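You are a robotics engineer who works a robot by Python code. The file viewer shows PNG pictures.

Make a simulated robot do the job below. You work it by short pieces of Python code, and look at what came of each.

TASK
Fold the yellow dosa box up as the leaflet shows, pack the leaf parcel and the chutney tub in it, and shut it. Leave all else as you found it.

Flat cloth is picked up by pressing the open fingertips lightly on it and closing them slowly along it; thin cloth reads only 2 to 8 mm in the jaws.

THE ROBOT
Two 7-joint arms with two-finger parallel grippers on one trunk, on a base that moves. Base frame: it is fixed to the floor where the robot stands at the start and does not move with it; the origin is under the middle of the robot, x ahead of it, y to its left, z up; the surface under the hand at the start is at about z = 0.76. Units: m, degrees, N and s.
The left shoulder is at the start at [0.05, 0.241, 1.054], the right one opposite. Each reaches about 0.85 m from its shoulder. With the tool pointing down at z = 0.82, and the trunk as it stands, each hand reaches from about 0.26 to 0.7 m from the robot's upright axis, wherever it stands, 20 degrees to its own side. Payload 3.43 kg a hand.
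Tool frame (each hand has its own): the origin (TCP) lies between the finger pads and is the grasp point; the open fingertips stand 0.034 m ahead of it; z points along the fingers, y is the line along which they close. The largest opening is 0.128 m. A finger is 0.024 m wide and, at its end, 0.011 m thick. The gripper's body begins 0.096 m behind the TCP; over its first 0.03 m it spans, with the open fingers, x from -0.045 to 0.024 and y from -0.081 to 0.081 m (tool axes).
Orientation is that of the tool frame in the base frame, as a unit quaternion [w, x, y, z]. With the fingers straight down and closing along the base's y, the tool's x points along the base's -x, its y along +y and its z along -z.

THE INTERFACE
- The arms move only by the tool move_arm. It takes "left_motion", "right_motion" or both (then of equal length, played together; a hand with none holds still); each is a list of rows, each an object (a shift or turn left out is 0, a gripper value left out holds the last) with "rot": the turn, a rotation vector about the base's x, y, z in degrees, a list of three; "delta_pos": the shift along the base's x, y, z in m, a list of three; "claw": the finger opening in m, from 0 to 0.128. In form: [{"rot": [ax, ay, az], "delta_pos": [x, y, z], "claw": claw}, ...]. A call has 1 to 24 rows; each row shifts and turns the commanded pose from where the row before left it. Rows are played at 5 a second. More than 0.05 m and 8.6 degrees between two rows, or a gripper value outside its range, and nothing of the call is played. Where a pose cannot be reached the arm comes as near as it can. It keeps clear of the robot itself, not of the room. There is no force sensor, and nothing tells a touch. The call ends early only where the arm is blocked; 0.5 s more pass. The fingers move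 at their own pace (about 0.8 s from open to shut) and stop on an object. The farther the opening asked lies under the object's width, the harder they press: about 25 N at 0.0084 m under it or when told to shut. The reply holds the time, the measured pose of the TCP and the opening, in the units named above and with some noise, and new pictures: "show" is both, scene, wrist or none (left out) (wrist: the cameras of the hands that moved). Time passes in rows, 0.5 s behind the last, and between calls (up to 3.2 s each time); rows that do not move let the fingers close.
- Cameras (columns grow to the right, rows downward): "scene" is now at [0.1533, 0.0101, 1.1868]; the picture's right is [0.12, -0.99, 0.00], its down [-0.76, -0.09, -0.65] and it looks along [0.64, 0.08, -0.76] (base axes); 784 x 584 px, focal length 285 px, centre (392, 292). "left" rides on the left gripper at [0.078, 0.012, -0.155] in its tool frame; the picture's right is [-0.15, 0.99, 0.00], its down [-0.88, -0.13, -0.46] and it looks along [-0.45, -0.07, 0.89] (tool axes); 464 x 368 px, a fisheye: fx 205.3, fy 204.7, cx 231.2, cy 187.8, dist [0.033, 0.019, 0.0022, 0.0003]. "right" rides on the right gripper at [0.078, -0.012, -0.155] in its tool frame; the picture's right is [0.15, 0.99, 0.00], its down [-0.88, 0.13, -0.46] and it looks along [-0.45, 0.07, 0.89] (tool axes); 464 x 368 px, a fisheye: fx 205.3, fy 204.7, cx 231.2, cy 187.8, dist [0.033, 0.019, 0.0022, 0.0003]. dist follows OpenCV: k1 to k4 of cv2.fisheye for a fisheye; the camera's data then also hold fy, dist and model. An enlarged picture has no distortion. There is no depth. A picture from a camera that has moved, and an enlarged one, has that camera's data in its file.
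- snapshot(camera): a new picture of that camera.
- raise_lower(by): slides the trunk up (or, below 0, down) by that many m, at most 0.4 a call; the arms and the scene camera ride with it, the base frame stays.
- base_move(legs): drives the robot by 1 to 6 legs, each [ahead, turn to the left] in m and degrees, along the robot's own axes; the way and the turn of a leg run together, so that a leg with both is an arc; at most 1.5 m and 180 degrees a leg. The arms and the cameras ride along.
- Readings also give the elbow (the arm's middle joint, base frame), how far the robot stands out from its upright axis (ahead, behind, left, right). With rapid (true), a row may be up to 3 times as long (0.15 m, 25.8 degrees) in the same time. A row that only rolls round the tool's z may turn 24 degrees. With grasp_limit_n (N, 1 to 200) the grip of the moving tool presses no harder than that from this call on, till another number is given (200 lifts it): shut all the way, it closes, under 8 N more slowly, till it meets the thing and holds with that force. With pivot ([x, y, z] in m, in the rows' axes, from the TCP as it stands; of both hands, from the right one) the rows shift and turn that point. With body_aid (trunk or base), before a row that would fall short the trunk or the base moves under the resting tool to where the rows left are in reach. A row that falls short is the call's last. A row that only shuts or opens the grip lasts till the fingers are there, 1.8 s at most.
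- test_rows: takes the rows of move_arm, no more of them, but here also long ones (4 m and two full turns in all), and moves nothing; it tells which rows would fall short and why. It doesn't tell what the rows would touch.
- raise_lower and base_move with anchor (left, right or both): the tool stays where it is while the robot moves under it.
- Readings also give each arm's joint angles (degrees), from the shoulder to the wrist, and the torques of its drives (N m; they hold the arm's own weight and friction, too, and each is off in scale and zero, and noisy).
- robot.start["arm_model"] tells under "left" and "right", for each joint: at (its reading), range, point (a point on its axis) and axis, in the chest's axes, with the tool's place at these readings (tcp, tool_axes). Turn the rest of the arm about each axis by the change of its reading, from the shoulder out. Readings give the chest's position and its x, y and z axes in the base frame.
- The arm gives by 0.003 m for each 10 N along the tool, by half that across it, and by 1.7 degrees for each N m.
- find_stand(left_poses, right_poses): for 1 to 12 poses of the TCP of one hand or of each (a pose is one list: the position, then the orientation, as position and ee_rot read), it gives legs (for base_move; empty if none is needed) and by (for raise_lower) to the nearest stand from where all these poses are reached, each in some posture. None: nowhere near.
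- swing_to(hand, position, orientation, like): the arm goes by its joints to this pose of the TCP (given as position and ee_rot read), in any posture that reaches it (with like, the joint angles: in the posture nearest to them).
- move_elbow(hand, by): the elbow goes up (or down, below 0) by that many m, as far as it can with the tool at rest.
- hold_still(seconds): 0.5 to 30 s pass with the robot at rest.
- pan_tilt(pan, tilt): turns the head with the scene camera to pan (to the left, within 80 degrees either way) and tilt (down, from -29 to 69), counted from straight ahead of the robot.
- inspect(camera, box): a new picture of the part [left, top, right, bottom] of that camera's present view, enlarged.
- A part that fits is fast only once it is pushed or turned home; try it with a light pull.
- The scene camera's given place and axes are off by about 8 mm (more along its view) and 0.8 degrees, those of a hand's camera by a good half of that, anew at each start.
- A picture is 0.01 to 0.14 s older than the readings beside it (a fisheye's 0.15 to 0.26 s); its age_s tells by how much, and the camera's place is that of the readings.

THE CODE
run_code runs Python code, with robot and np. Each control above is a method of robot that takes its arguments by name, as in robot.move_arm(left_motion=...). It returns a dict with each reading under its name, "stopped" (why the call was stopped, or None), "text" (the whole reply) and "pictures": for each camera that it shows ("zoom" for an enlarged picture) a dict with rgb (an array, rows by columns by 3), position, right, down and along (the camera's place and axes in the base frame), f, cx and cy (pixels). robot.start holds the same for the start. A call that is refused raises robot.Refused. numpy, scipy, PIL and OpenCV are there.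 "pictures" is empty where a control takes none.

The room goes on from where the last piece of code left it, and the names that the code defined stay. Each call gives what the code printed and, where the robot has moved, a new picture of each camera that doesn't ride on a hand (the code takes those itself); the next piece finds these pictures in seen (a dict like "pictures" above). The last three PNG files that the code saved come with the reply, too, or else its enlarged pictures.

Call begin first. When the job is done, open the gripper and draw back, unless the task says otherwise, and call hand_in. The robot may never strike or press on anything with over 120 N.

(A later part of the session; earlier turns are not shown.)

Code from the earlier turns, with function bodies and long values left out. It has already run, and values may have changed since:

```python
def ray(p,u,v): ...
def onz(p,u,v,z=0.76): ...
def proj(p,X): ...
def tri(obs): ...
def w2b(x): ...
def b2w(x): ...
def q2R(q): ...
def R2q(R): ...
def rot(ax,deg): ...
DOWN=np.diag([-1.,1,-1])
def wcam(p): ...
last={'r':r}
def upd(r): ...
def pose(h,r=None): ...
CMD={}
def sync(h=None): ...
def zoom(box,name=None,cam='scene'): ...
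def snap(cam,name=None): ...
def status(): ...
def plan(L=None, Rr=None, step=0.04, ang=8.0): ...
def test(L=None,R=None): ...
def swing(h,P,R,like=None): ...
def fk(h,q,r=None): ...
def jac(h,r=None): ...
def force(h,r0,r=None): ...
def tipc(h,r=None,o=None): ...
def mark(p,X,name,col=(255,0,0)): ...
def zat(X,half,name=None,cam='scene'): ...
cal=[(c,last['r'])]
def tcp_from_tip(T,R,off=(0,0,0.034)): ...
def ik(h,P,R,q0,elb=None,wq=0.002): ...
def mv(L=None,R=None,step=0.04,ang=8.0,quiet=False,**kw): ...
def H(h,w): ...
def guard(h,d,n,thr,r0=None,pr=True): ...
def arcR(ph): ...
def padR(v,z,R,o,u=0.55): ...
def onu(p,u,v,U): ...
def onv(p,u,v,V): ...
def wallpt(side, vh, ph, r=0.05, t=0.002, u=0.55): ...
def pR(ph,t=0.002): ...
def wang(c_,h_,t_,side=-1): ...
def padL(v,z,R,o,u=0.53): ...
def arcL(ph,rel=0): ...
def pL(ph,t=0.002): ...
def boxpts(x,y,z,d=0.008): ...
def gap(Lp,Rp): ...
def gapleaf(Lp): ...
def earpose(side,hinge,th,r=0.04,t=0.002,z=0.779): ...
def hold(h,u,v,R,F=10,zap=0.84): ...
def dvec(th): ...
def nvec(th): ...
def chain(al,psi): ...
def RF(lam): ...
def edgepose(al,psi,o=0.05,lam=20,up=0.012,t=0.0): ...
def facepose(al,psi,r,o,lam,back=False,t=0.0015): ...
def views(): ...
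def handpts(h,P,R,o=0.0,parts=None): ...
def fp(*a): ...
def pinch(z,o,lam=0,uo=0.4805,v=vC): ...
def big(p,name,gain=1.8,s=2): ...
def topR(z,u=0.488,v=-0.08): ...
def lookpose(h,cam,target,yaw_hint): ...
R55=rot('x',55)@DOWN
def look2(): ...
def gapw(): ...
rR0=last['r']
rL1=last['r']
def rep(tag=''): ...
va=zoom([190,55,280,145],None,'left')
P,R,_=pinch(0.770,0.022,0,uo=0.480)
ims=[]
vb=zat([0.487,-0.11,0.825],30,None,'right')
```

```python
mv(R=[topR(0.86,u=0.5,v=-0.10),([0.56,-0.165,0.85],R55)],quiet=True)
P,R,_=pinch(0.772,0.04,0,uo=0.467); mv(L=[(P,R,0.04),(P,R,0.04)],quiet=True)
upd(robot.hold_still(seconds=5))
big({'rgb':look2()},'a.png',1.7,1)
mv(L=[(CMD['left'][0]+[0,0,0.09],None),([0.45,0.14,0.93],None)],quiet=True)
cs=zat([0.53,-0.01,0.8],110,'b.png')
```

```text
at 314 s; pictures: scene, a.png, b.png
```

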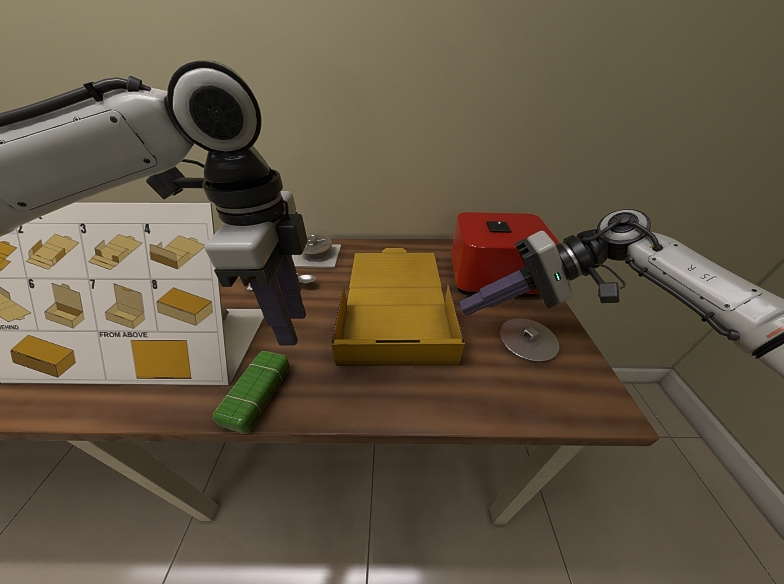

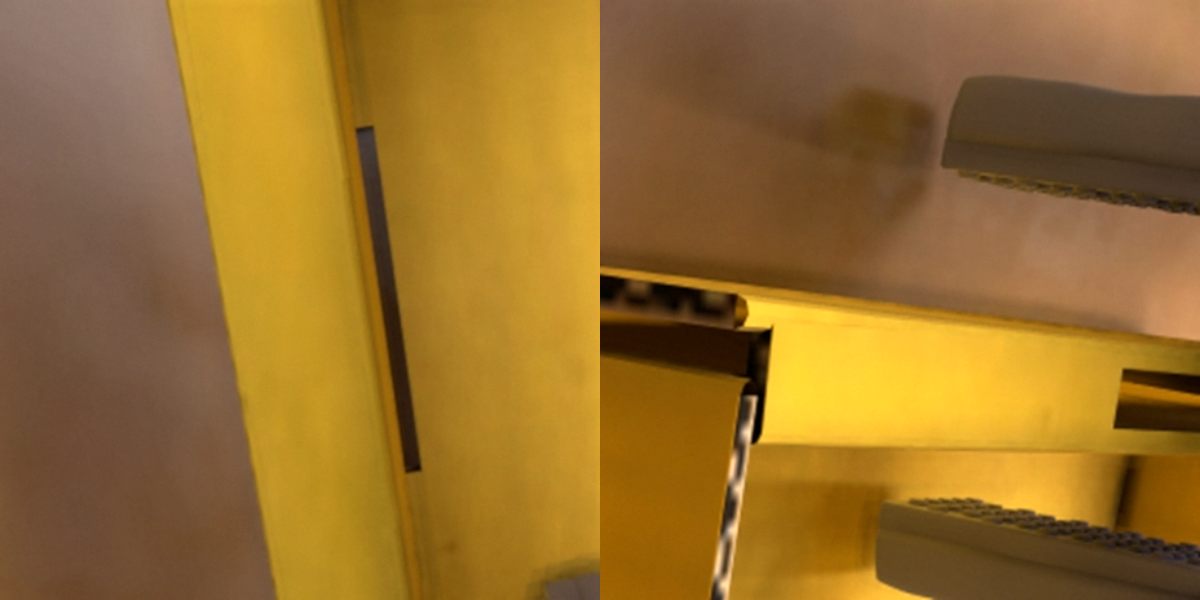

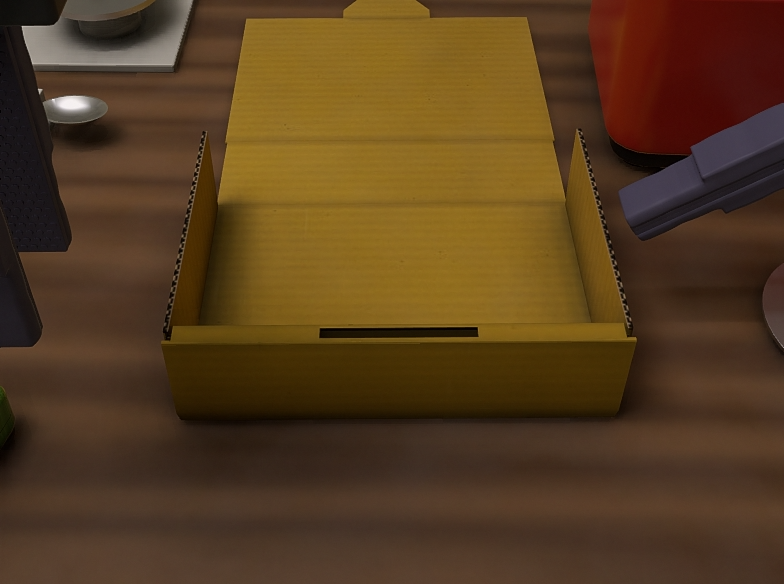

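```python
s3=wcam(seen['scene'])
print('feet',onz(s3,212,520,0),onz(s3,498,522,0))
mv(R=[([0.48,-0.2,0.92],DOWN)],L=[([0.40,0.14,0.93],DOWN,0.0)])
w=snap('left','a.png')
r=upd(robot.pan_tilt(pan=0,tilt=69)); s4=wcam(r['pictures']['scene'])
for k,v in {'FL':(181,419),'FR':(619,416)}.items(): print(k,onz(cs,*v,0.7605))
for k,v in {'DL':(218,205),'DR':(567,203),'EL':(226,142),'ER':(554,140),'FL':(246,19),'FR':(527,18),'tL':(344,18),'tR':(429,18)}.items(): print(k,onz(cs,*v,0.763))
```

```text
feet [0.4046 0.6052 0.    ] [ 0.3968 -0.3554  0.    ]
left P [0.401  0.1386 0.9295] err [ 1.0166 -1.3672 -0.5   ] z [ 0.    0.01 -1.  ] y [-0.    1.    0.01] open 0.0 J [101.5, 38.1, -83.8, 110.6, 103.2, -99.4, 74.1] elb [0.3  0.42 1.11]
right P [ 0.4791 -0.1989  0.9214] err [-0.9243  1.0613  1.4   ] z [ 0. -0. -1.] y [-0.  1. -0.] open 0.0 J [94.1, 40.4, -78.3, 95.0, -85.7, 103.9, -124.6] elb [ 0.3  -0.43  1.08]
stopped None t 317.4 chest [-0.0002 -0.0004  1.0605]
FL [0.479  0.1016 0.7605]
FR [ 0.4803 -0.1263  0.7605]
DL [0.6398 0.1011 0.763 ]
DR [ 0.6411 -0.1223  0.763 ]
EL [0.7035 0.1031 0.763 ]
ER [ 0.705  -0.1226  0.763 ]
FL [0.86   0.1045 0.763 ]
FR [ 0.8609 -0.1219  0.763 ]
tL [0.8613 0.0256 0.763 ]
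tR [ 0.8611 -0.0429  0.763 ]
at 319 s; pictures: scene, a.png
```

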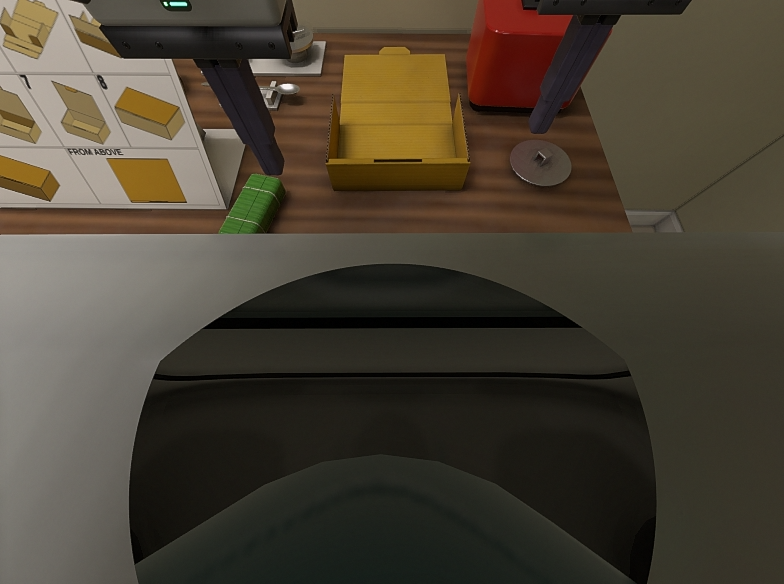

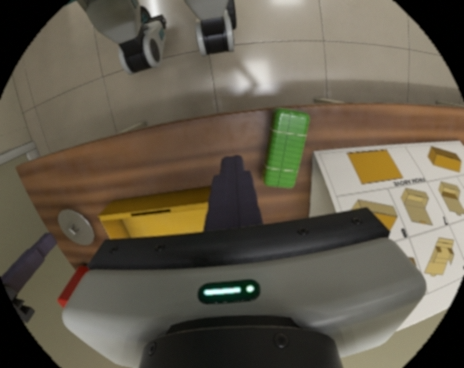

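```python
upd(robot.pan_tilt(pan=0,tilt=50))
mv(L=[([0.37,0.10,0.93],None)],R=[([0.42,-0.2,0.92],None)],quiet=True)
r=upd(robot.base_move(legs=[[0.11,0]])); print(r['stopped'],[k for k in r if k not in robot.start]); sync(); status()
cs=zat([0.6,-0.01,0.78],120,'a.png')
```

```text
None []
left P [0.4785 0.0991 0.9301] err [0. 0. 0.] z [ 0.  0. -1.] y [0. 1. 0.] open 0.0 J [103.0, 32.1, -82.5, 113.3, 105.9, -98.9, 83.0] elb [0.42 0.39 1.11]
right P [ 0.5257 -0.2006  0.9203] err [0. 0. 0.] z [ 0. -0. -1.] y [-0.  1. -0.] open 0.0 J [98.3, 46.9, -80.7, 109.4, -79.4, 102.5, -115.9] elb [ 0.38 -0.45  1.09]
stopped None t 322.2 chest [0.1073 0.0003 1.0527]
at 322 s; pictures: scene, a.png
```

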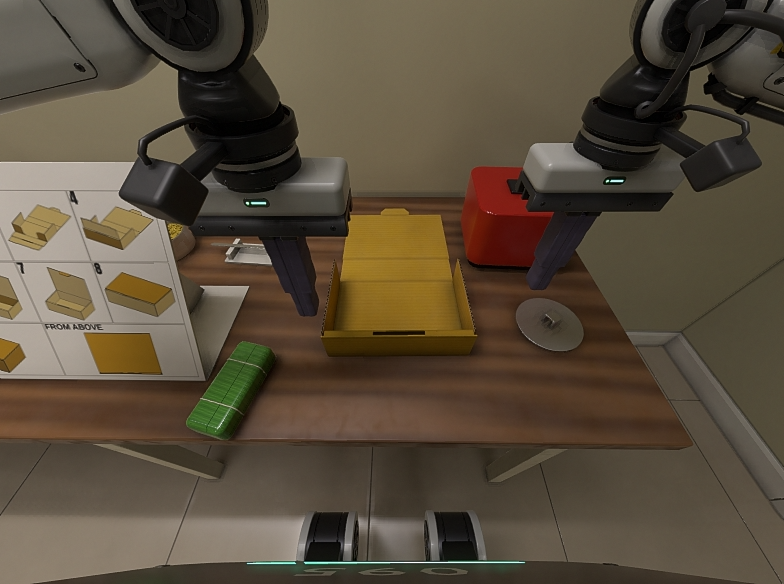

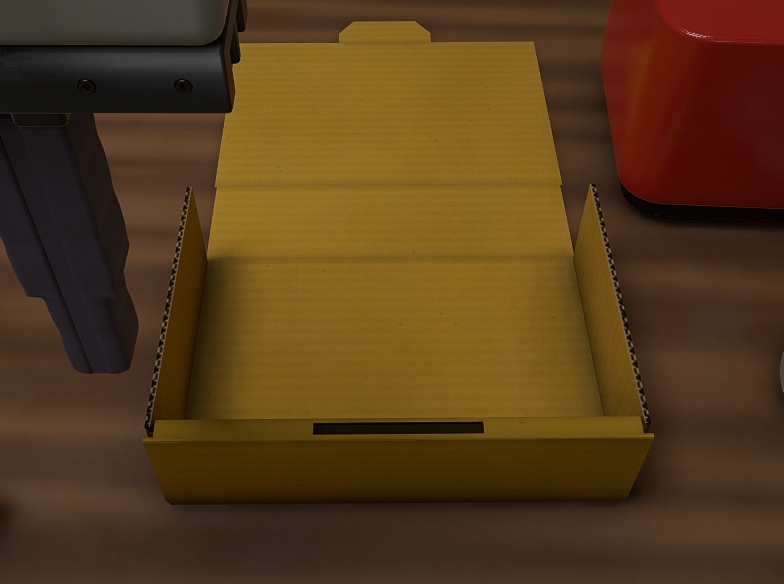

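```python
for k,v in {'DL':(208,260),'DR':(574,257),'FR':(534,42),'tR':(431,42),'tL':(339,43),'tip':(385,22)}.items(): print(k,onz(cs,*v,0.763))
RHL=rot('y',-20)@rot('x',-18)@DOWN
Hp=(tcp_from_tip([0.58,-0.005,0.77],RHL),RHL); print(gapleaf(Hp), ik('left',*Hp,np.array(last['r']['left_joint angles'])))
Hp=(tcp_from_tip([0.50,-0.005,0.77],RHL),RHL); print(gapleaf(Hp), ik('left',*Hp,np.array(last['r']['left_joint angles'])))
mv(L=[([0.53,0.02,0.91],RHL)],quiet=True)
rL0=hold('left',0.58,-0.008,RHL,5,zap=0.85)
mv(L=[(CMD['left'][0]+[-0.082,0,0],None)],step=0.008)
print(force('left',rL0))
cs=zat([0.65,-0.01,0.78],120,'a.png')
```

```text
DL [0.6414 0.1014 0.763 ]
DR [ 0.6434 -0.1219  0.763 ]
FR [ 0.865  -0.1222  0.763 ]
tR [ 0.8651 -0.0435  0.763 ]
tL [0.864  0.0267 0.763 ]
tip [ 0.8916 -0.0086  0.763 ]
0.135 (array([ 84.3,  28.9, -91.5, 111.9,  65.8, -67.8,  83.9]), np.float64(0.0), np.float64(0.0), array([0.44, 0.37, 1.02]))
0.14 (array([ 82.2,  29.9, -91.4, 127.6,  59.3, -74.8,  97.7]), np.float64(0.0), np.float64(0.0), array([0.43, 0.38, 1.01]))
hold left True [0.5697 0.0024 0.7978] [-2.2  2.7  8. ]
left P [0.4894 0.0042 0.7982] err [2.4777 1.689  3.2254] z [ 0.33 -0.31 -0.89] y [ 0.11  0.95 -0.29] open 0.0 J [83.1, 29.2, -93.5, 127.5, 57.9, -73.7, 99.2] elb [0.44 0.38 1.02]
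right P [ 0.526  -0.2007  0.9206] err [ 0.2549 -0.1227  0.3   ] z [ 0. -0. -1.] y [-0.  1. -0.] open 0.0 J [97.9, 47.0, -80.9, 109.6, -79.9, 102.0, -115.9] elb [ 0.38 -0.45  1.09]
stopped None t 330.0 chest [0.1082 0.0006 1.0554]
[1.3384 1.4298 9.2454]
at 330 s; pictures: scene, a.png
```

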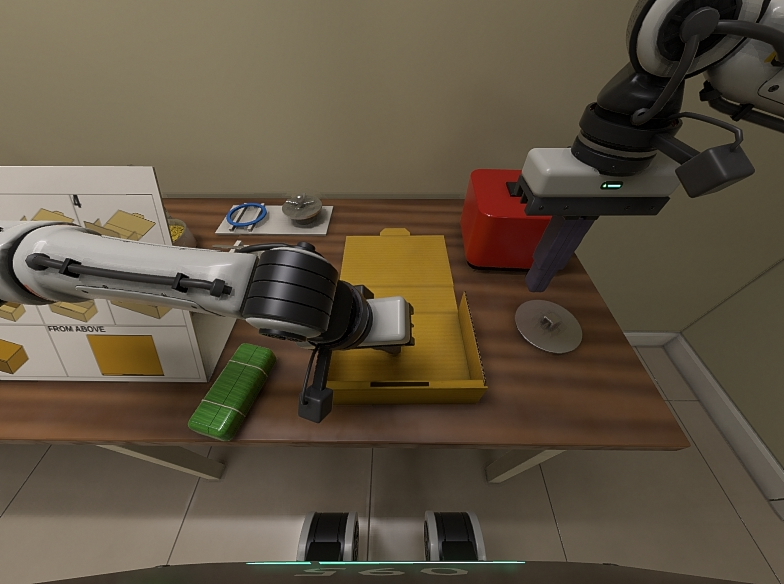

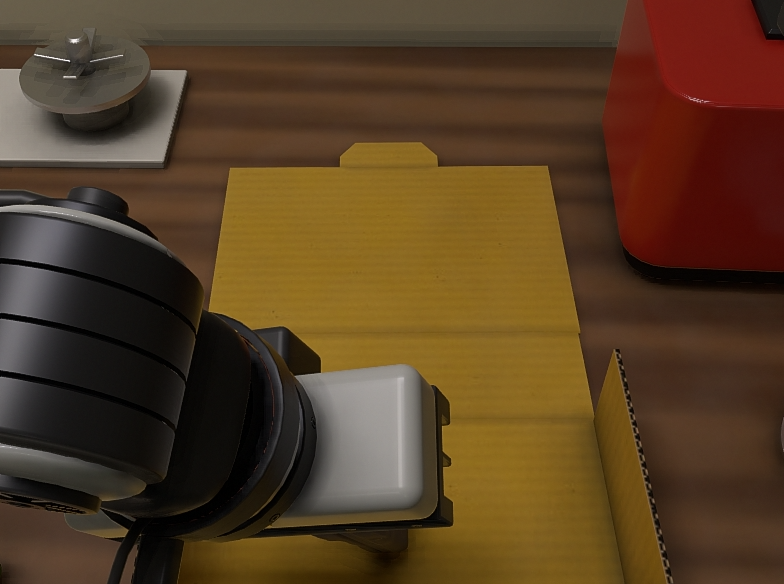

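```python
for k,v in {'DR':(594,418),'ER':(580,332),'FL':(230,168),'FR':(548,166),'tR':(438,167),'tL':(339,168),'tip':(388,143)}.items(): print(k,onz(cs,*v,0.763))
RL2=RF(-1.7)
def farpad(u,z,o=0.128,R=RL2,v=-0.068): return tcp_from_tip([u,v,z],R,(0,o/2,0.034)),R,o
print(ik('right',*farpad(0.795,0.761)[:2],np.array([90,20,-90,40,-90,90,-50.])))
test(R=[([0.6,-0.12,0.92],RL2),farpad(0.797,0.80),farpad(0.797,0.761)])
print(gap(pose('left'),farpad(0.79,0.761)))
```

```text
DR [ 0.5692 -0.1216  0.763 ]
ER [ 0.6335 -0.1228  0.763 ]
FL [0.7896 0.1053 0.763 ]
FR [ 0.7913 -0.1221  0.763 ]
tR [ 0.7904 -0.0433  0.763 ]
tL [0.7894 0.0274 0.763 ]
tip [ 0.818  -0.0078  0.763 ]
(array([ 87.8,  -5.8, -90.3,  21.9, -90. ,  89.5, -62.3]), np.float64(0.0), np.float64(0.0), array([ 0.46, -0.19,  1.04]))
every row is in reach
0.144
at 330 s; pictures: scene
```

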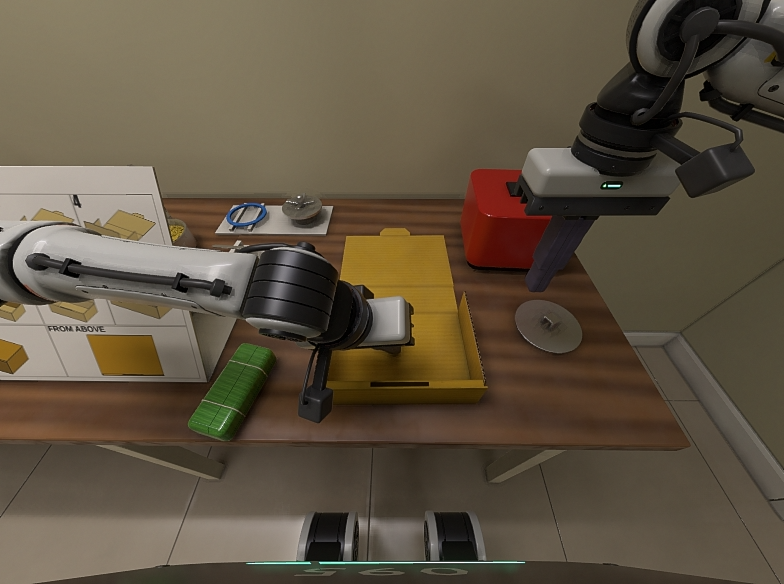

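```python
mv(L=[(CMD['left'][0]+[-0.02,0,0],None)],step=0.005,quiet=True)
rL0=hold('left',0.485,-0.045,RHL,15,zap=0.785)
cs=zat([0.65,-0.01,0.78],120,'b.png')
mv(R=[([0.60,-0.10,0.93],RL2,0.128),farpad(0.783,0.85),farpad(0.783,0.79),farpad(0.783,0.768)])
rR0=last['r']
c=zat([0.76,-0.05,0.763],60); mark(c,tipc('right'),'a.png'); cal.append((c,last['r']))
zoom([220,100,380,230],'c.png','right');
```

```text
hold left True [ 0.474  -0.0332  0.7974] [-2.6  4.8 17.4]
left P [ 0.474  -0.0333  0.7974] err [0.104  1.2009 8.4254] z [ 0.33 -0.31 -0.89] y [ 0.11  0.95 -0.29] open 0.0 J [81.9, 21.2, -93.6, 125.2, 55.9, -76.4, 104.3] elb [0.45 0.33 1.02]
right P [ 0.7218 -0.067   0.8031] err [ 1.7716  1.0029 -0.7837] z [-0.03 -0.   -1.  ] y [ 1.   -0.   -0.03] open 0.1282 J [88.6, -1.3, -92.4, 31.9, -87.7, 88.9, -56.8] elb [ 0.46 -0.21  1.05]
stopped None t 339.7 chest [0.1069 0.0013 1.0596]
at 340 s; pictures: scene, b.png, a.png, c.png
```

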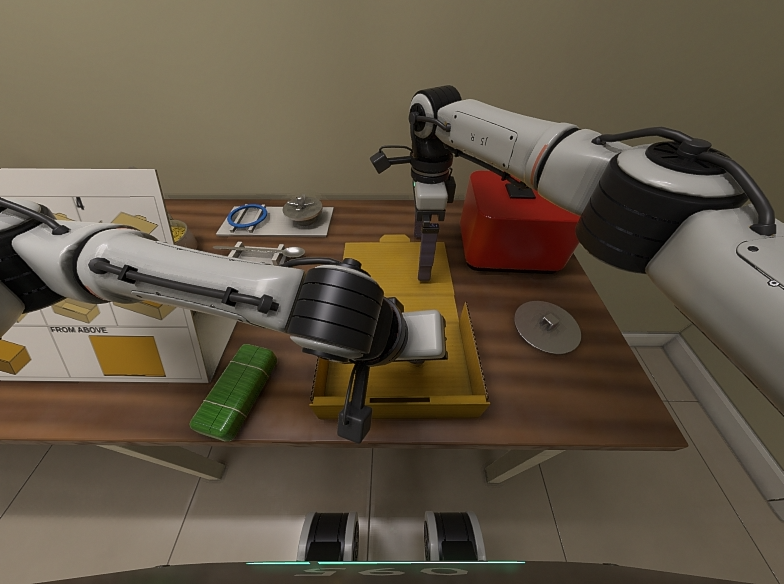

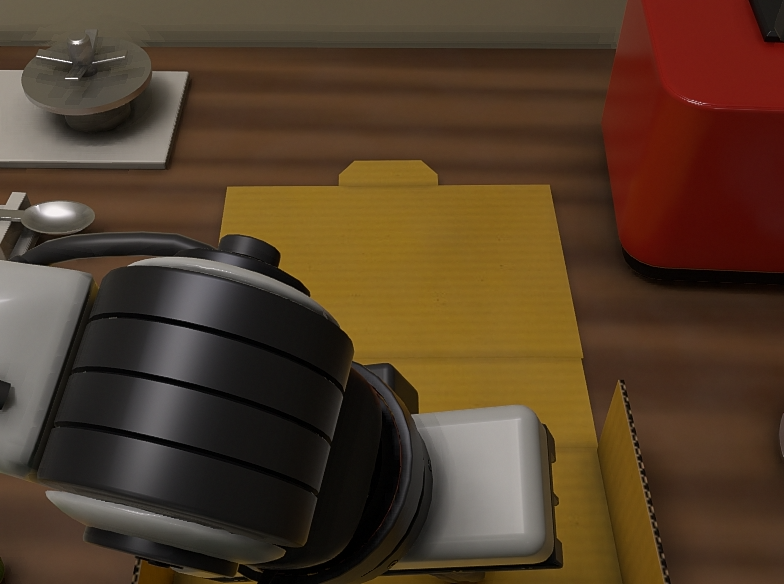

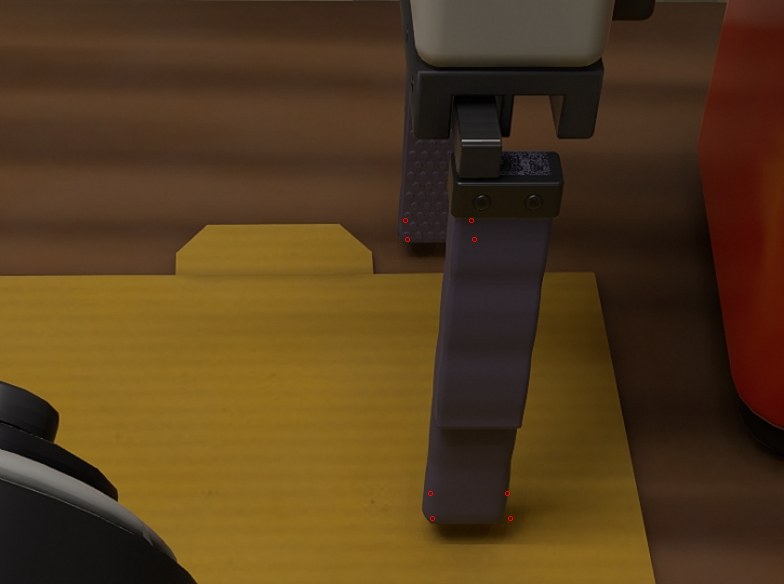

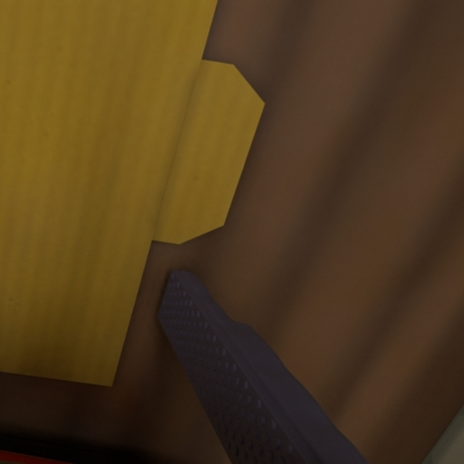

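```python
guard('right',[0,0,-0.0015],9,1.5,r0=rR0)
mv(R=[(CMD['right'][0]+[0,0,0.0005],None)],quiet=True)
mv(R=[(CMD['right'][0]+[-0.006,0,0],None)],step=0.003,quiet=True)
guard('right',[-0.0015,0,0],14,6.5,r0=rR0)
print(tipc('right')[4:6])
Pst=CMD['right'][0].copy()
def lidend(d,e,r=0.158):
    d,e=np.radians([d,e]); return np.array([0.063*np.cos(d)+r*np.cos(d+e),0,0.063*np.sin(d)+r*np.sin(d+e)])
for e in (0.4,0.8,1.2,1.7,2.4,3.2,4.2,5.5,7,9):
    mv(R=[(Pst+lidend(e*0.4,e)-lidend(0,0),None)],quiet=True); print(e,pose('right')[0],force('right',rR0).round(1),force('left',rL0).round(1))
zoom([220,100,380,230],'c.png','right');
```

```text
right [ 0.7223 -0.066   0.8021] [ 2.3  2.  -0.3] [ 0.3  0.1 -0.4]
right [ 0.7214 -0.0673  0.8012] [1.3 0.7 0.3] [ 0.2  0.1 -0.2]
right [ 0.7214 -0.0676  0.7991] [ 1.3  0.4 -0.3] [0.1 0.1 0.2]
right [ 0.7217 -0.0667  0.7981] [1.7 1.3 0.2] [ 0.   0.1 -0.1]
right [ 0.7208 -0.0674  0.7964] [0.7 0.6 0. ] [-0.1  0.1  0.1]
right [ 0.7213 -0.0668  0.7966] [1.3 1.2 1.7] [ 0.8 -0.1  1.4]
right [ 0.7213 -0.0668  0.7965] [1.3 1.2 3.1] [ 0.1 -0.6  4.5]
right [ 0.7134 -0.0676  0.7956] [0.9 0.4 1.7] [ 2.5 -0.2  3.3]
right [ 0.7132 -0.0663  0.7959] [2.2 1.7 2. ] [ 2.8 -0.2  3.2]
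right [ 0.7106 -0.0665  0.7958] [1.1 1.5 1.9] [2.8 0.1 1.2]
right [ 0.7105 -0.0665  0.7958] [2.5 1.5 1.9] [6.1 0.  0.6]
right [ 0.7102 -0.0666  0.7959] [3.7 1.4 2. ] [8.3 0.6 0.5]
[[ 0.7736 -0.0787  0.7606]
 [ 0.7737 -0.0547  0.7606]]
0.4 [ 0.711  -0.0671  0.7958] [ 8.3  0.5 -1.8] [-2.   2.9 15.6]
0.8 [ 0.7102 -0.0679  0.7979] [ 7.9  0.3 -2.1] [-2.9  3.2 16.8]
1.2 [ 0.7097 -0.0696  0.7984] [ 8.2 -0.3 -2.7] [-2.7  3.  16.1]
1.7 [ 0.7109 -0.068   0.8013] [ 7.9 -0.5 -2.4] [-3.   3.1 16.8]
2.4 [ 0.7103 -0.0675  0.8028] [ 8.1 -0.5 -2.6] [-2.6  3.  16.3]
3.2 [ 0.7113 -0.0695  0.8079] [ 8.1 -0.7 -2.1] [-3.2  3.2 16.7]
4.2 [ 0.7101 -0.0677  0.8103] [ 8.  -0.6 -2.1] [-3.4  3.3 17.3]
5.5 [ 0.7087 -0.0687  0.8174] [ 7.6 -0.8 -2.1] [-3.1  3.1 16.8]
7 [ 0.7077 -0.0676  0.8225] [ 8.5 -1.3 -1.3] [-3.5  3.3 17.6]
9 [ 0.7067 -0.0684  0.8316] [ 9.6 -0.7 -2. ] [-2.6  2.3 16. ]
at 352 s; pictures: scene, c.png
```

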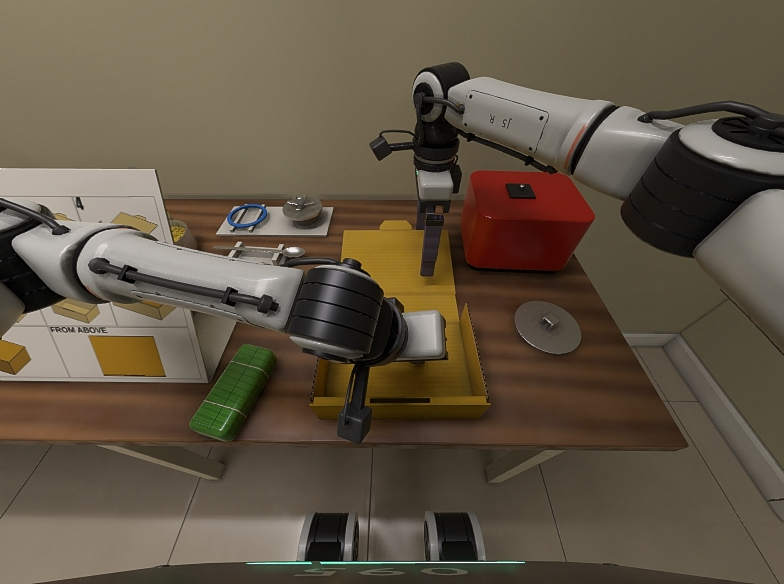

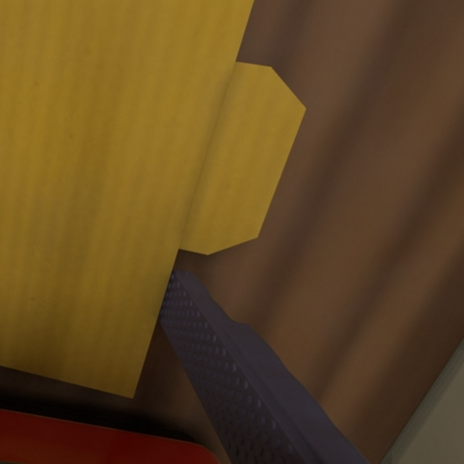

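```python
for d,e,rel in [(5,11,0.001),(7,13,0.0015),(9,15,0.002),(12,17,0.0025),(15,19,0.003),(19,21,0.003),(23,23,0.003),(27,25,0.003),(32,27,0.003)]:
    mv(R=[(Pst+lidend(d,e)-lidend(0,0)+[rel,0,0],None)],quiet=True,step=0.012); F=force('right',rR0); print(d,e,pose('right')[0],F.round(1),force('left',rL0).round(1))
    if F[0]<0.6: break
zoom([220,100,380,230],'c.png','right');
```

```text
5 11 [ 0.7047 -0.0678  0.8438] [ 7.3 -0.8 -2.2] [-2.5  2.4 15.9]
7 13 [ 0.7014 -0.0682  0.8561] [ 7.2 -0.8 -1.4] [-3.2  2.7 16.6]
9 15 [ 0.6973 -0.0686  0.8675] [ 6.7 -1.1 -1.4] [-3.4  3.1 17.3]
12 17 [ 0.6904 -0.0685  0.8836] [ 5.9 -1.3 -1.4] [-3.3  3.  16.9]
15 19 [ 0.6825 -0.0684  0.8989] [ 4.6 -1.2 -2.6] [-3.2  2.7 17. ]
19 21 [ 0.6692 -0.068   0.9151] [ 0.7 -0.2 -2.9] [-2.9  2.7 16.5]
23 23 [ 0.6555 -0.0663  0.9325] [ 0.4  0.1 -3.7] [-3.   2.7 16.5]
at 358 s; pictures: scene, c.png
```

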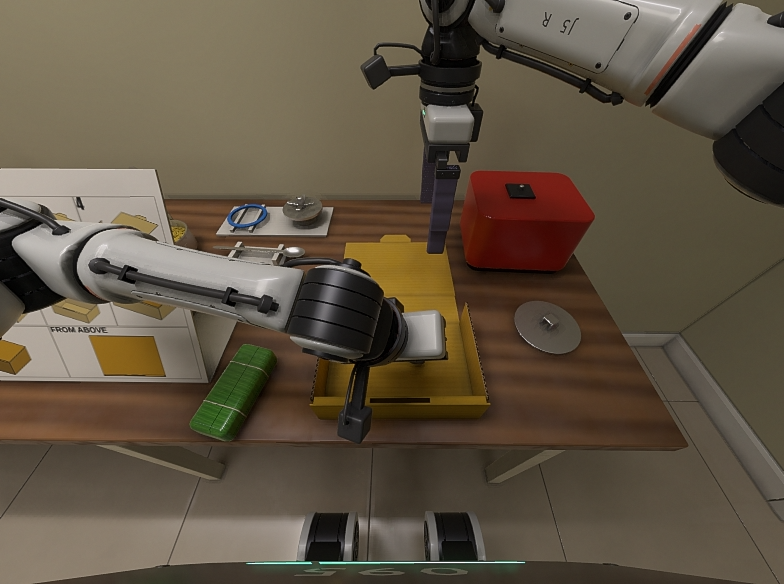

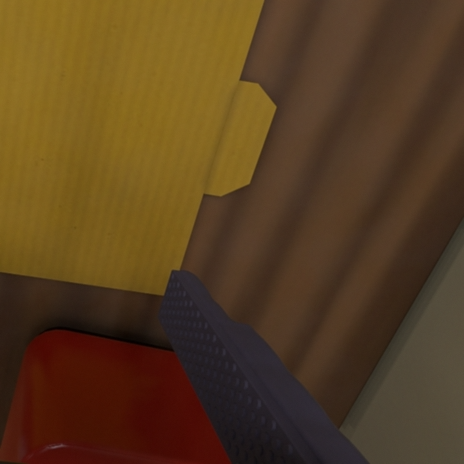

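```python
mv(R=[farpad(0.785,0.86),farpad(0.785,0.79),farpad(0.783,0.768)],quiet=True)
rR0=last['r']
guard('right',[0,0,-0.0015],9,1.5,r0=rR0,pr=False)
mv(R=[(CMD['right'][0]+[-0.006,0,0.001],None)],step=0.003,quiet=True)
guard('right',[-0.0015,0,0],14,7.5,r0=rR0,pr=False)
print(tipc('right')[4:6],force('right',rR0))
Pst=CMD['right'][0].copy()
for e in (0.5,1,1.7,2.6,4,6,8.5,11.5,15,19,23,27,31,35,39,42):
    mv(R=[(Pst+lidend(e*0.25,e)-lidend(0,0)+[min(0.002,e*0.0002),0,0],None)],quiet=True,step=0.012); F=force('right',rR0); print(e,pose('right')[0],F.round(1),force('left',rL0).round(1))
    if F[0]<1: break
zoom([220,100,380,230],'c.png','right');
```

```text
[[ 0.7736 -0.0789  0.759 ]
 [ 0.7737 -0.0549  0.759 ]] [8.628  0.8154 0.4442]
0.5 [ 0.7103 -0.0682  0.7969] [ 8.4  0.3 -1.8] [-3.4  2.6 16.7]
1 [ 0.7098 -0.0663  0.7985] [ 8.5  0.5 -2.1] [-3.6  2.5 16.8]
1.7 [ 0.7101 -0.069   0.7999] [ 6.4 -0.2 -2.4] [-3.2  2.5 16.7]
2.6 [ 0.7106 -0.0668  0.8036] [ 6.5  0.4 -1.8] [-3.2  2.1 16. ]
4 [ 0.7087 -0.0678  0.8101] [ 6.7  0.6 -2. ] [-3.4  2.  16.4]
6 [ 0.7093 -0.068   0.8152] [ 6.1 -0.6 -2.2] [-3.   1.9 16. ]
8.5 [ 0.7082 -0.0682  0.8248] [ 6.1 -0.7 -1.9] [-3.  2. 16.]
11.5 [ 0.7061 -0.067   0.8356] [ 5.8 -1.1 -2.1] [-3.3  2.1 16.3]
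15 [ 0.7016 -0.0689  0.8485] [ 6.7  0.2 -1.4] [-3.4  2.1 16.4]
19 [ 0.6972 -0.0677  0.8621] [ 6.7 -0.1 -1.2] [-3.1  2.1 16. ]
23 [ 0.6913 -0.0677  0.8773] [ 6.8 -0.8 -1.4] [-3.   1.8 15.8]
27 [ 0.6839 -0.0666  0.8899] [ 7.5 -1.1 -1.4] [-3.   1.6 15.6]
31 [ 0.6763 -0.0674  0.9027] [ 6.8 -0.4 -1.4] [-3.6  2.3 16.7]
35 [ 0.6639 -0.0681  0.9135] [ 0.6 -0.3 -3.5] [-2.7  1.7 15.3]
at 374 s; pictures: scene, c.png
```

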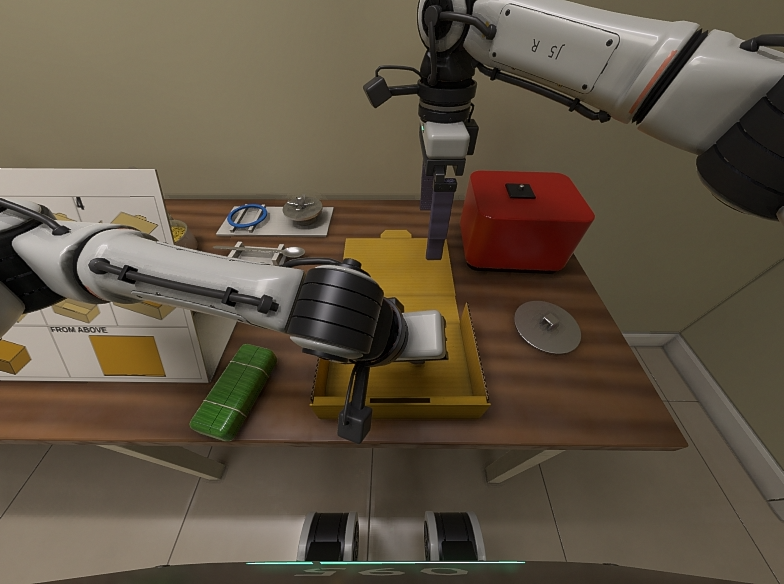

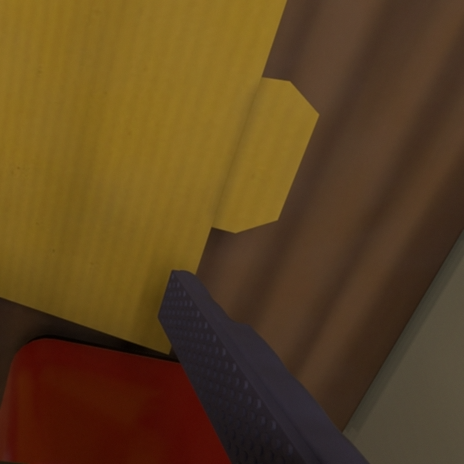

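```python
mv(R=[farpad(0.785,0.87),farpad(0.785,0.79),farpad(0.783,0.7635)],quiet=True)
rR0=last['r']
guard('right',[-0.0015,0,0],14,3.5,r0=rR0,pr=False)
print(tipc('right')[4:6],force('right',rR0))
c=zat([0.76,-0.05,0.763],60,'a.png')
zoom([220,100,380,230],'c.png','right');
```

```text
[[ 0.7726 -0.0779  0.7644]
 [ 0.7726 -0.0539  0.7644]] [ 5.7807  0.593  -2.3073]
at 381 s; pictures: scene, a.png, c.png
```

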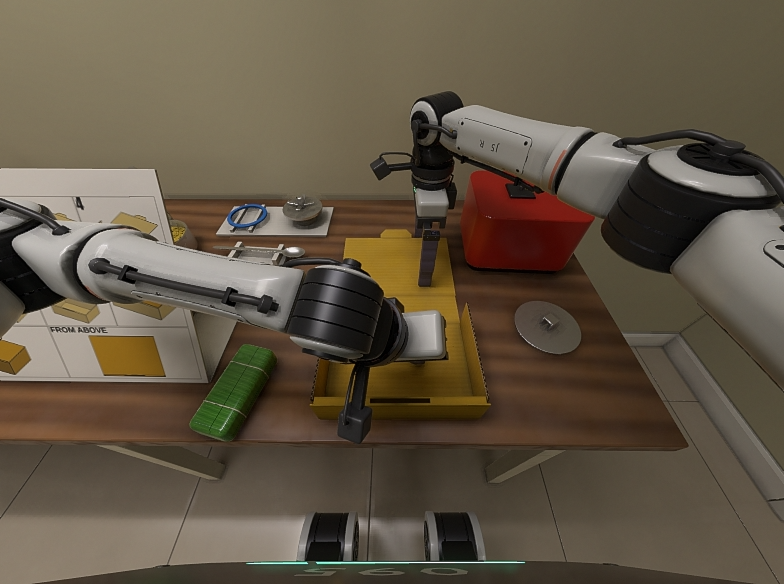

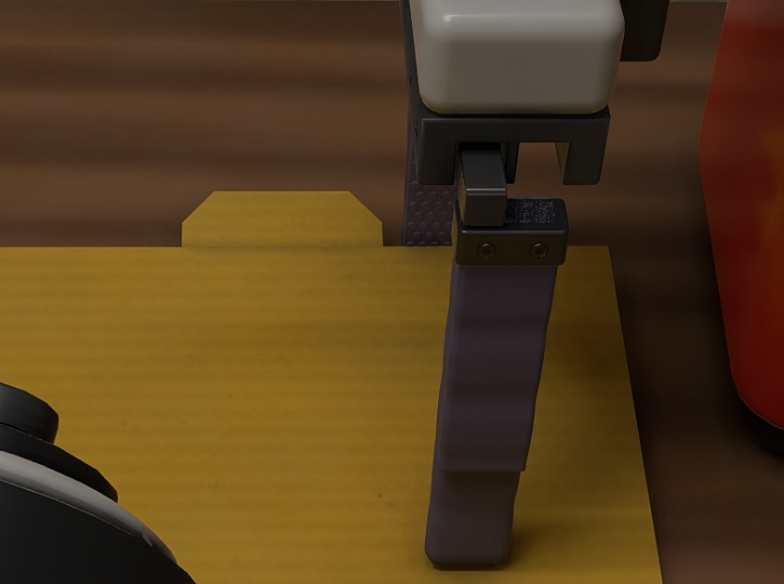

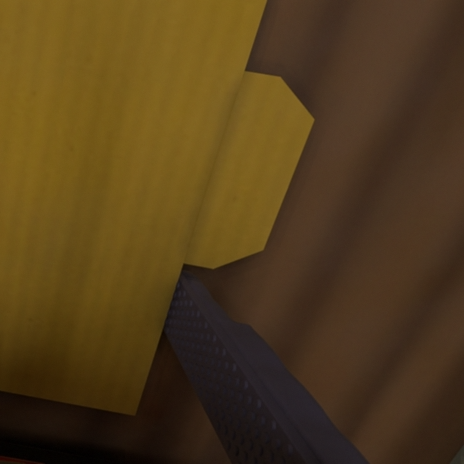

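```python
Pst=CMD['right'][0].copy()-lidend(0,5)
path=[(1,7),(2.5,10),(5,14),(8,18),(12,22),(17,25),(23,28),(30,30),(37,31),(44,32),(51,32)]
print([gap(pose('left'),(Pst+lidend(d,e),RL2,0.128)) for d,e in path[5:]])
for d,e in path:
    P=Pst+lidend(d,e)+[min(0.002,(e-5)*0.0002),0,0]
    if gap(pose('left'),(P,RL2,0.128))<0.02: break
    mv(R=[(P,None)],quiet=True,step=0.012); F=force('right',rR0); print(d,e,pose('right')[0],F.round(1),force('left',rL0).round(1))
    if F[0]<0.9: break
zoom([220,100,380,230],'c.png','right');
```

```text
[np.float64(0.09), np.float64(0.071), np.float64(0.055), np.float64(0.039), np.float64(0.026), np.float64(0.007)]
1 7 [ 0.7083 -0.0672  0.8088] [ 6.1  0.9 -2. ] [-3.3  2.1 16.9]
2.5 10 [ 0.7062 -0.0671  0.8216] [ 4.7  0.5 -1.9] [-3.1  1.9 16.4]
5 14 [ 0.7014 -0.0667  0.8424] [ 3.5  0.4 -2.4] [-2.8  1.5 15.5]
8 18 [ 0.6931 -0.068   0.8629] [ 3.3  1.4 -2.3] [-2.9  1.3 15.6]
12 22 [ 0.6811 -0.0673  0.8862] [ 3.4  0.6 -2.5] [-3.3  1.9 16.8]
17 25 [ 0.6657 -0.0663  0.91  ] [ 2.4  0.2 -2.9] [-3.6  2.3 17. ]
23 28 [ 0.6456 -0.0672  0.9322] [ 2.5 -0.1 -4. ] [-2.6  1.  15.2]
30 30 [ 0.622  -0.0673  0.9536] [ 1.9  1.1 -4.2] [-3.3  1.7 16.5]
37 31 [ 0.5964 -0.066   0.9694] [ 1.   0.2 -5.3] [-2.6  1.3 16. ]
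44 32 [ 0.5729 -0.0679  0.9825] [ 1.4  0.6 -4. ] [-1.6  0.4 14.7]
at 389 s; pictures: scene, c.png
```

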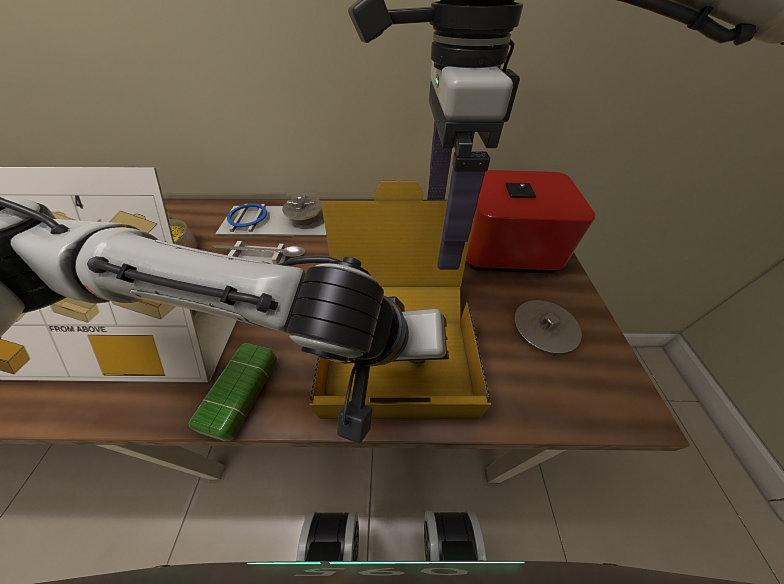

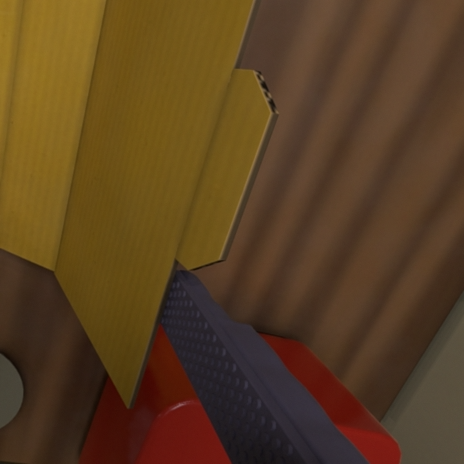

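```python
print(last['r']['right_joint angles'])
o=0.128
for o2 in (0.104,0.08,0.056,0.032,0.014):
    mv(R=[(None,None,o2)],quiet=True)
    if o2<0.1: mv(R=[(CMD['right'][0]+[(o-o2)/2,0,0],None)],quiet=True)
    o=o2
print(pose('right')[0],force('right',rR0))
zoom([160,100,320,230],'a.png','right');
test(R=[(CMD['right'][0]+lidend(90,0)-lidend(50,32),RF(0))])
```

```text
[109.0, 19.9, -87.3, 83.3, -71.7, 101.4, -24.2]
[ 0.6157 -0.0684  0.9826] [ 0.1333 -0.2836 -2.9506]
every row is in reach
at 395 s; pictures: scene, a.png
```

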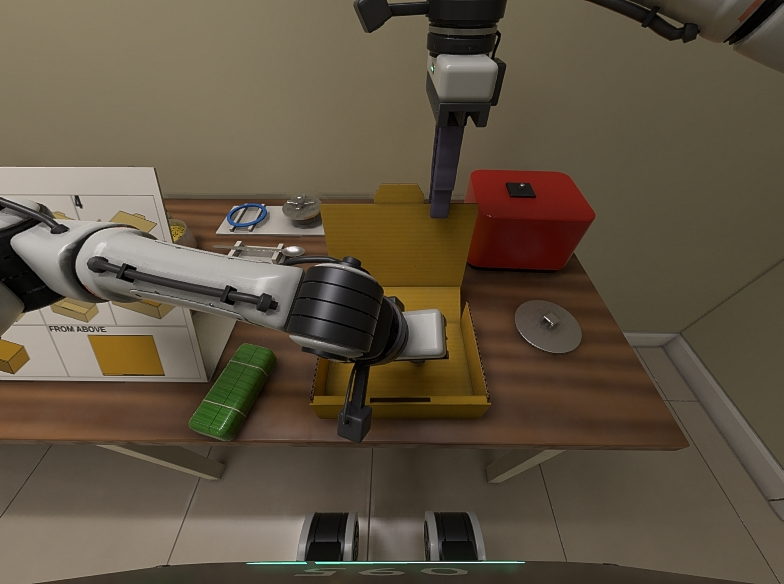

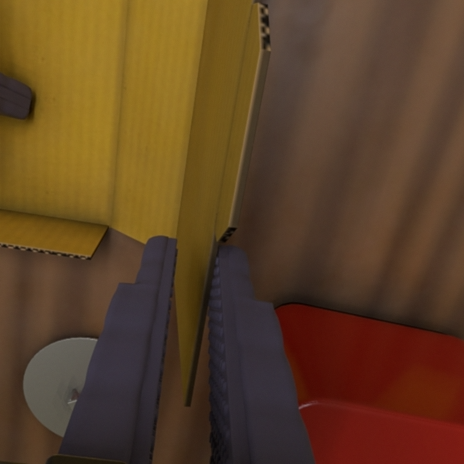

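```python
mv(R=[(CMD['right'][0]+[0.002,0,-0.006],None)],quiet=True)
mv(R=[(None,None,0.0)])
cs=zat([0.6,-0.04,0.88],110,'a.png')
```

```text
left P [ 0.4726 -0.035   0.7975] err [-1.3256 -0.4652  8.5254] z [ 0.33 -0.31 -0.89] y [ 0.11  0.95 -0.29] open 0.0 J [82.1, 21.2, -93.4, 125.3, 56.2, -76.4, 104.3] elb [0.45 0.34 1.02]
right P [ 0.6193 -0.0666  0.9746] err [ 0.6205  1.4476 -2.0833] z [-0.04  0.   -1.  ] y [ 1.   -0.   -0.04] open 0.0025 J [107.3, 14.7, -88.5, 69.3, -74.3, 102.5, -33.4] elb [ 0.45 -0.3   1.15]
stopped None t 397.3 chest [0.1073 0.0004 1.0573]
at 397 s; pictures: scene, a.png
```

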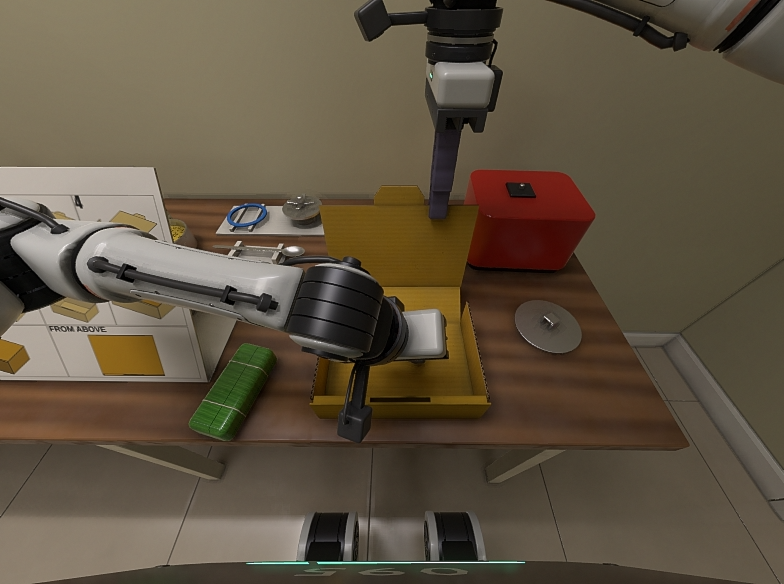

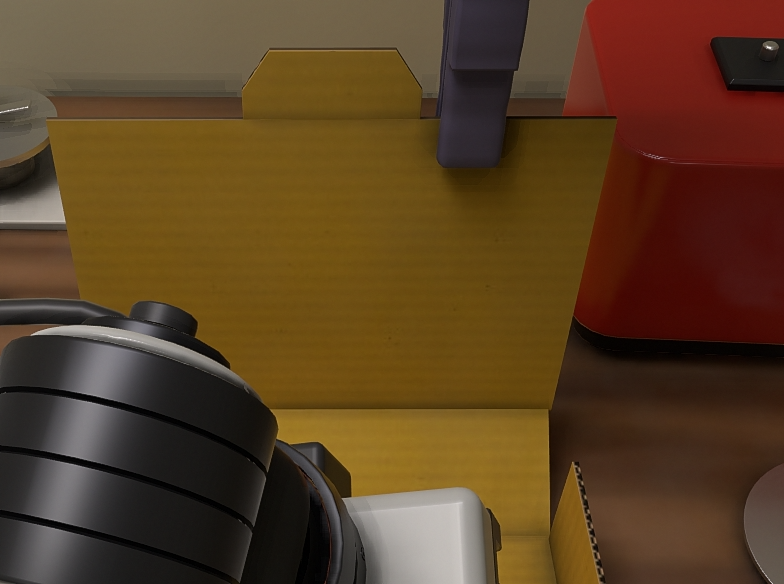

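```python
Dp=onz(cs,551,537,0.763); print(Dp)
o_,d_=ray(cs,551,409)
ts=np.linspace(0.3,0.7,4001); X=o_+ts[:,None]*d_; rr=np.hypot(X[:,0]-Dp[0],X[:,2]-0.7625); i=np.where(np.diff(np.sign(rr-0.063)))[0]; print(X[i])
print(onu(cs,616,118,0.619),onu(cs,47,119,0.619),onu(cs,470,167,0.607))
P,R=pose('right'); tip=P+0.034*R[:,2]; print(tip)
```

```text
[ 0.5472 -0.1235  0.763 ]
[]
[ 0.619  -0.1252  0.9571] [0.619  0.1039 0.9569] [ 0.607  -0.067   0.9422]
[ 0.618  -0.0665  0.9406]
at 397 s; pictures: none, as the robot has not moved
```

```python
D0=np.array([0.5495,-0.0675,0.7625])
def lidgrip(d,e,lam=None):
    T=D0+lidend(d,e,0.158-0.0165); R=RF(d+e-90+ (0 if lam is None else lam)); return tcp_from_tip(T,R),R
print(lidgrip(37,46)[0],pose('right')[0])
rR1=last['r']
for d,e in [(43,42),(50,36),(58,29),(66,22),(74,15),(81,9),(87,4),(90,1)]:
    mv(R=[lidgrip(d,e)],quiet=True,step=0.012); F=force('right',rR1); print(d,e,pose('right')[0],F.round(1),force('left',rL0).round(1))
    if F[2]<-9: break
zoom([120,60,320,230],'b.png','right'); cs=zat([0.56,-0.04,0.88],130,'a.png')
```

```text
[ 0.6212 -0.0675  0.9746] [ 0.6193 -0.0666  0.9746]
43 42 [ 0.6133 -0.0671  0.9798] [ 4.6 -2.5  0.2] [-2.6  1.7 16.3]
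50 36 [ 0.6033 -0.0689  0.985 ] [ 5.2 -2.4 -0.6] [-2.6  1.5 16.4]
58 29 [ 0.5939 -0.0676  0.9895] [ 5.4 -2.7 -0.9] [-2.2  0.7 15.4]
66 22 [ 0.5821 -0.0677  0.9932] [ 5.3 -1.7 -2.7] [-2.1  0.9 15.5]
74 15 [ 0.5727 -0.0677  0.9965] [ 6.3 -1.6 -1.7] [-2.4  1.2 16.2]
81 9 [ 0.5629 -0.067   0.9993] [ 5.8 -2.4 -1.1] [-2.   1.3 16. ]
87 4 [ 0.5534 -0.0671  0.9989] [ 6.9 -1.9 -2.1] [-2.1  0.9 15.8]
90 1 [ 0.5504 -0.0662  0.9992] [ 6.8 -1.6 -2.5] [-2.5  1.6 16.3]
at 402 s; pictures: scene, b.png, a.png
```

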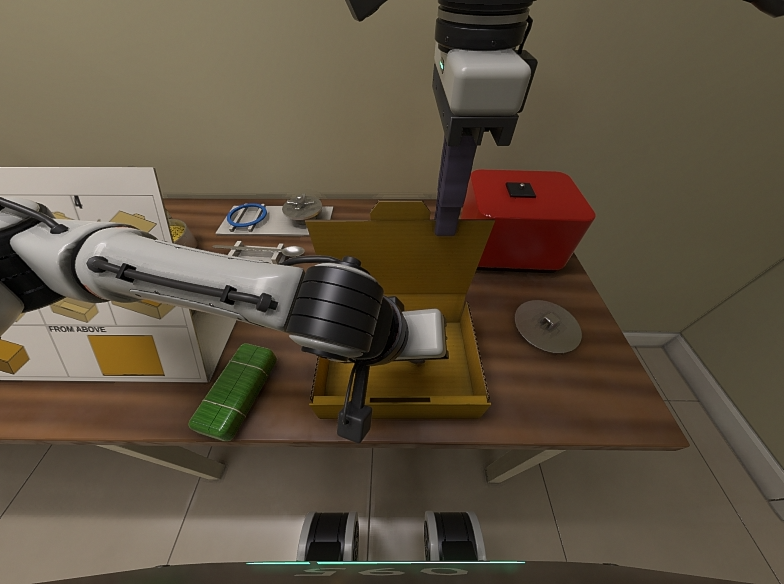

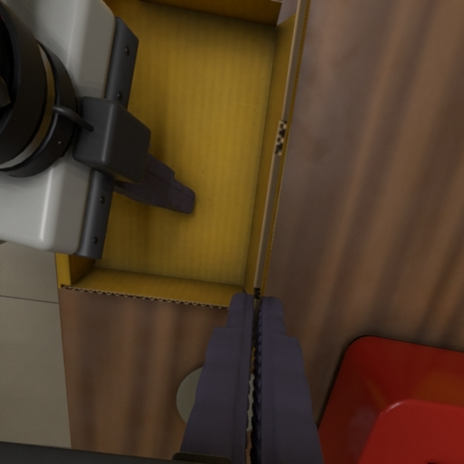

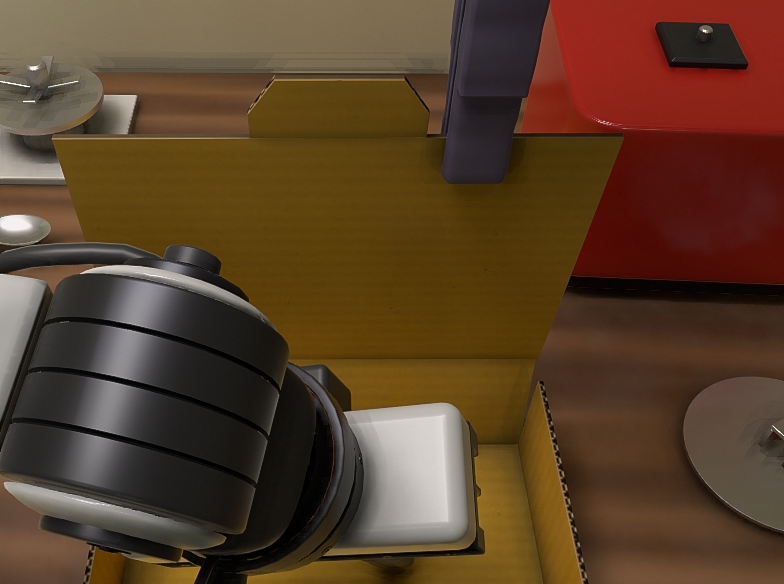

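```python
for du,dz,lam in [(-0.008,0.001,2),(-0.016,0.001,4),(-0.024,0.0005,6)]:
    P,R=lidgrip(90,0); T=P+0.034*R[:,2]+[du,0,dz]; R=RF(lam)
    print(gap(pose('left'),(tcp_from_tip(T,R),R,0.003)))
    mv(R=[(tcp_from_tip(T,R),R)],quiet=True); F=force('right',rR1); print(pose('right')[0],F.round(1),force('left',rL0).round(1))
zoom([120,60,320,230],'b.png','right'); cs=zat([0.56,-0.04,0.88],130,'a.png')
```

```text
0.049
[ 0.5436 -0.0675  1.0003] [ 6.6 -2.  -4.5] [-2.8  1.8 17.1]
0.045
[ 0.5323 -0.0671  0.9995] [ 6.2  0.4 -3.9] [-2.9  1.6 17. ]
0.041
[ 0.5238 -0.0666  0.9991] [ 6.3  0.1 -3.8] [-3.   1.5 17.3]
at 404 s; pictures: scene, b.png, a.png
```

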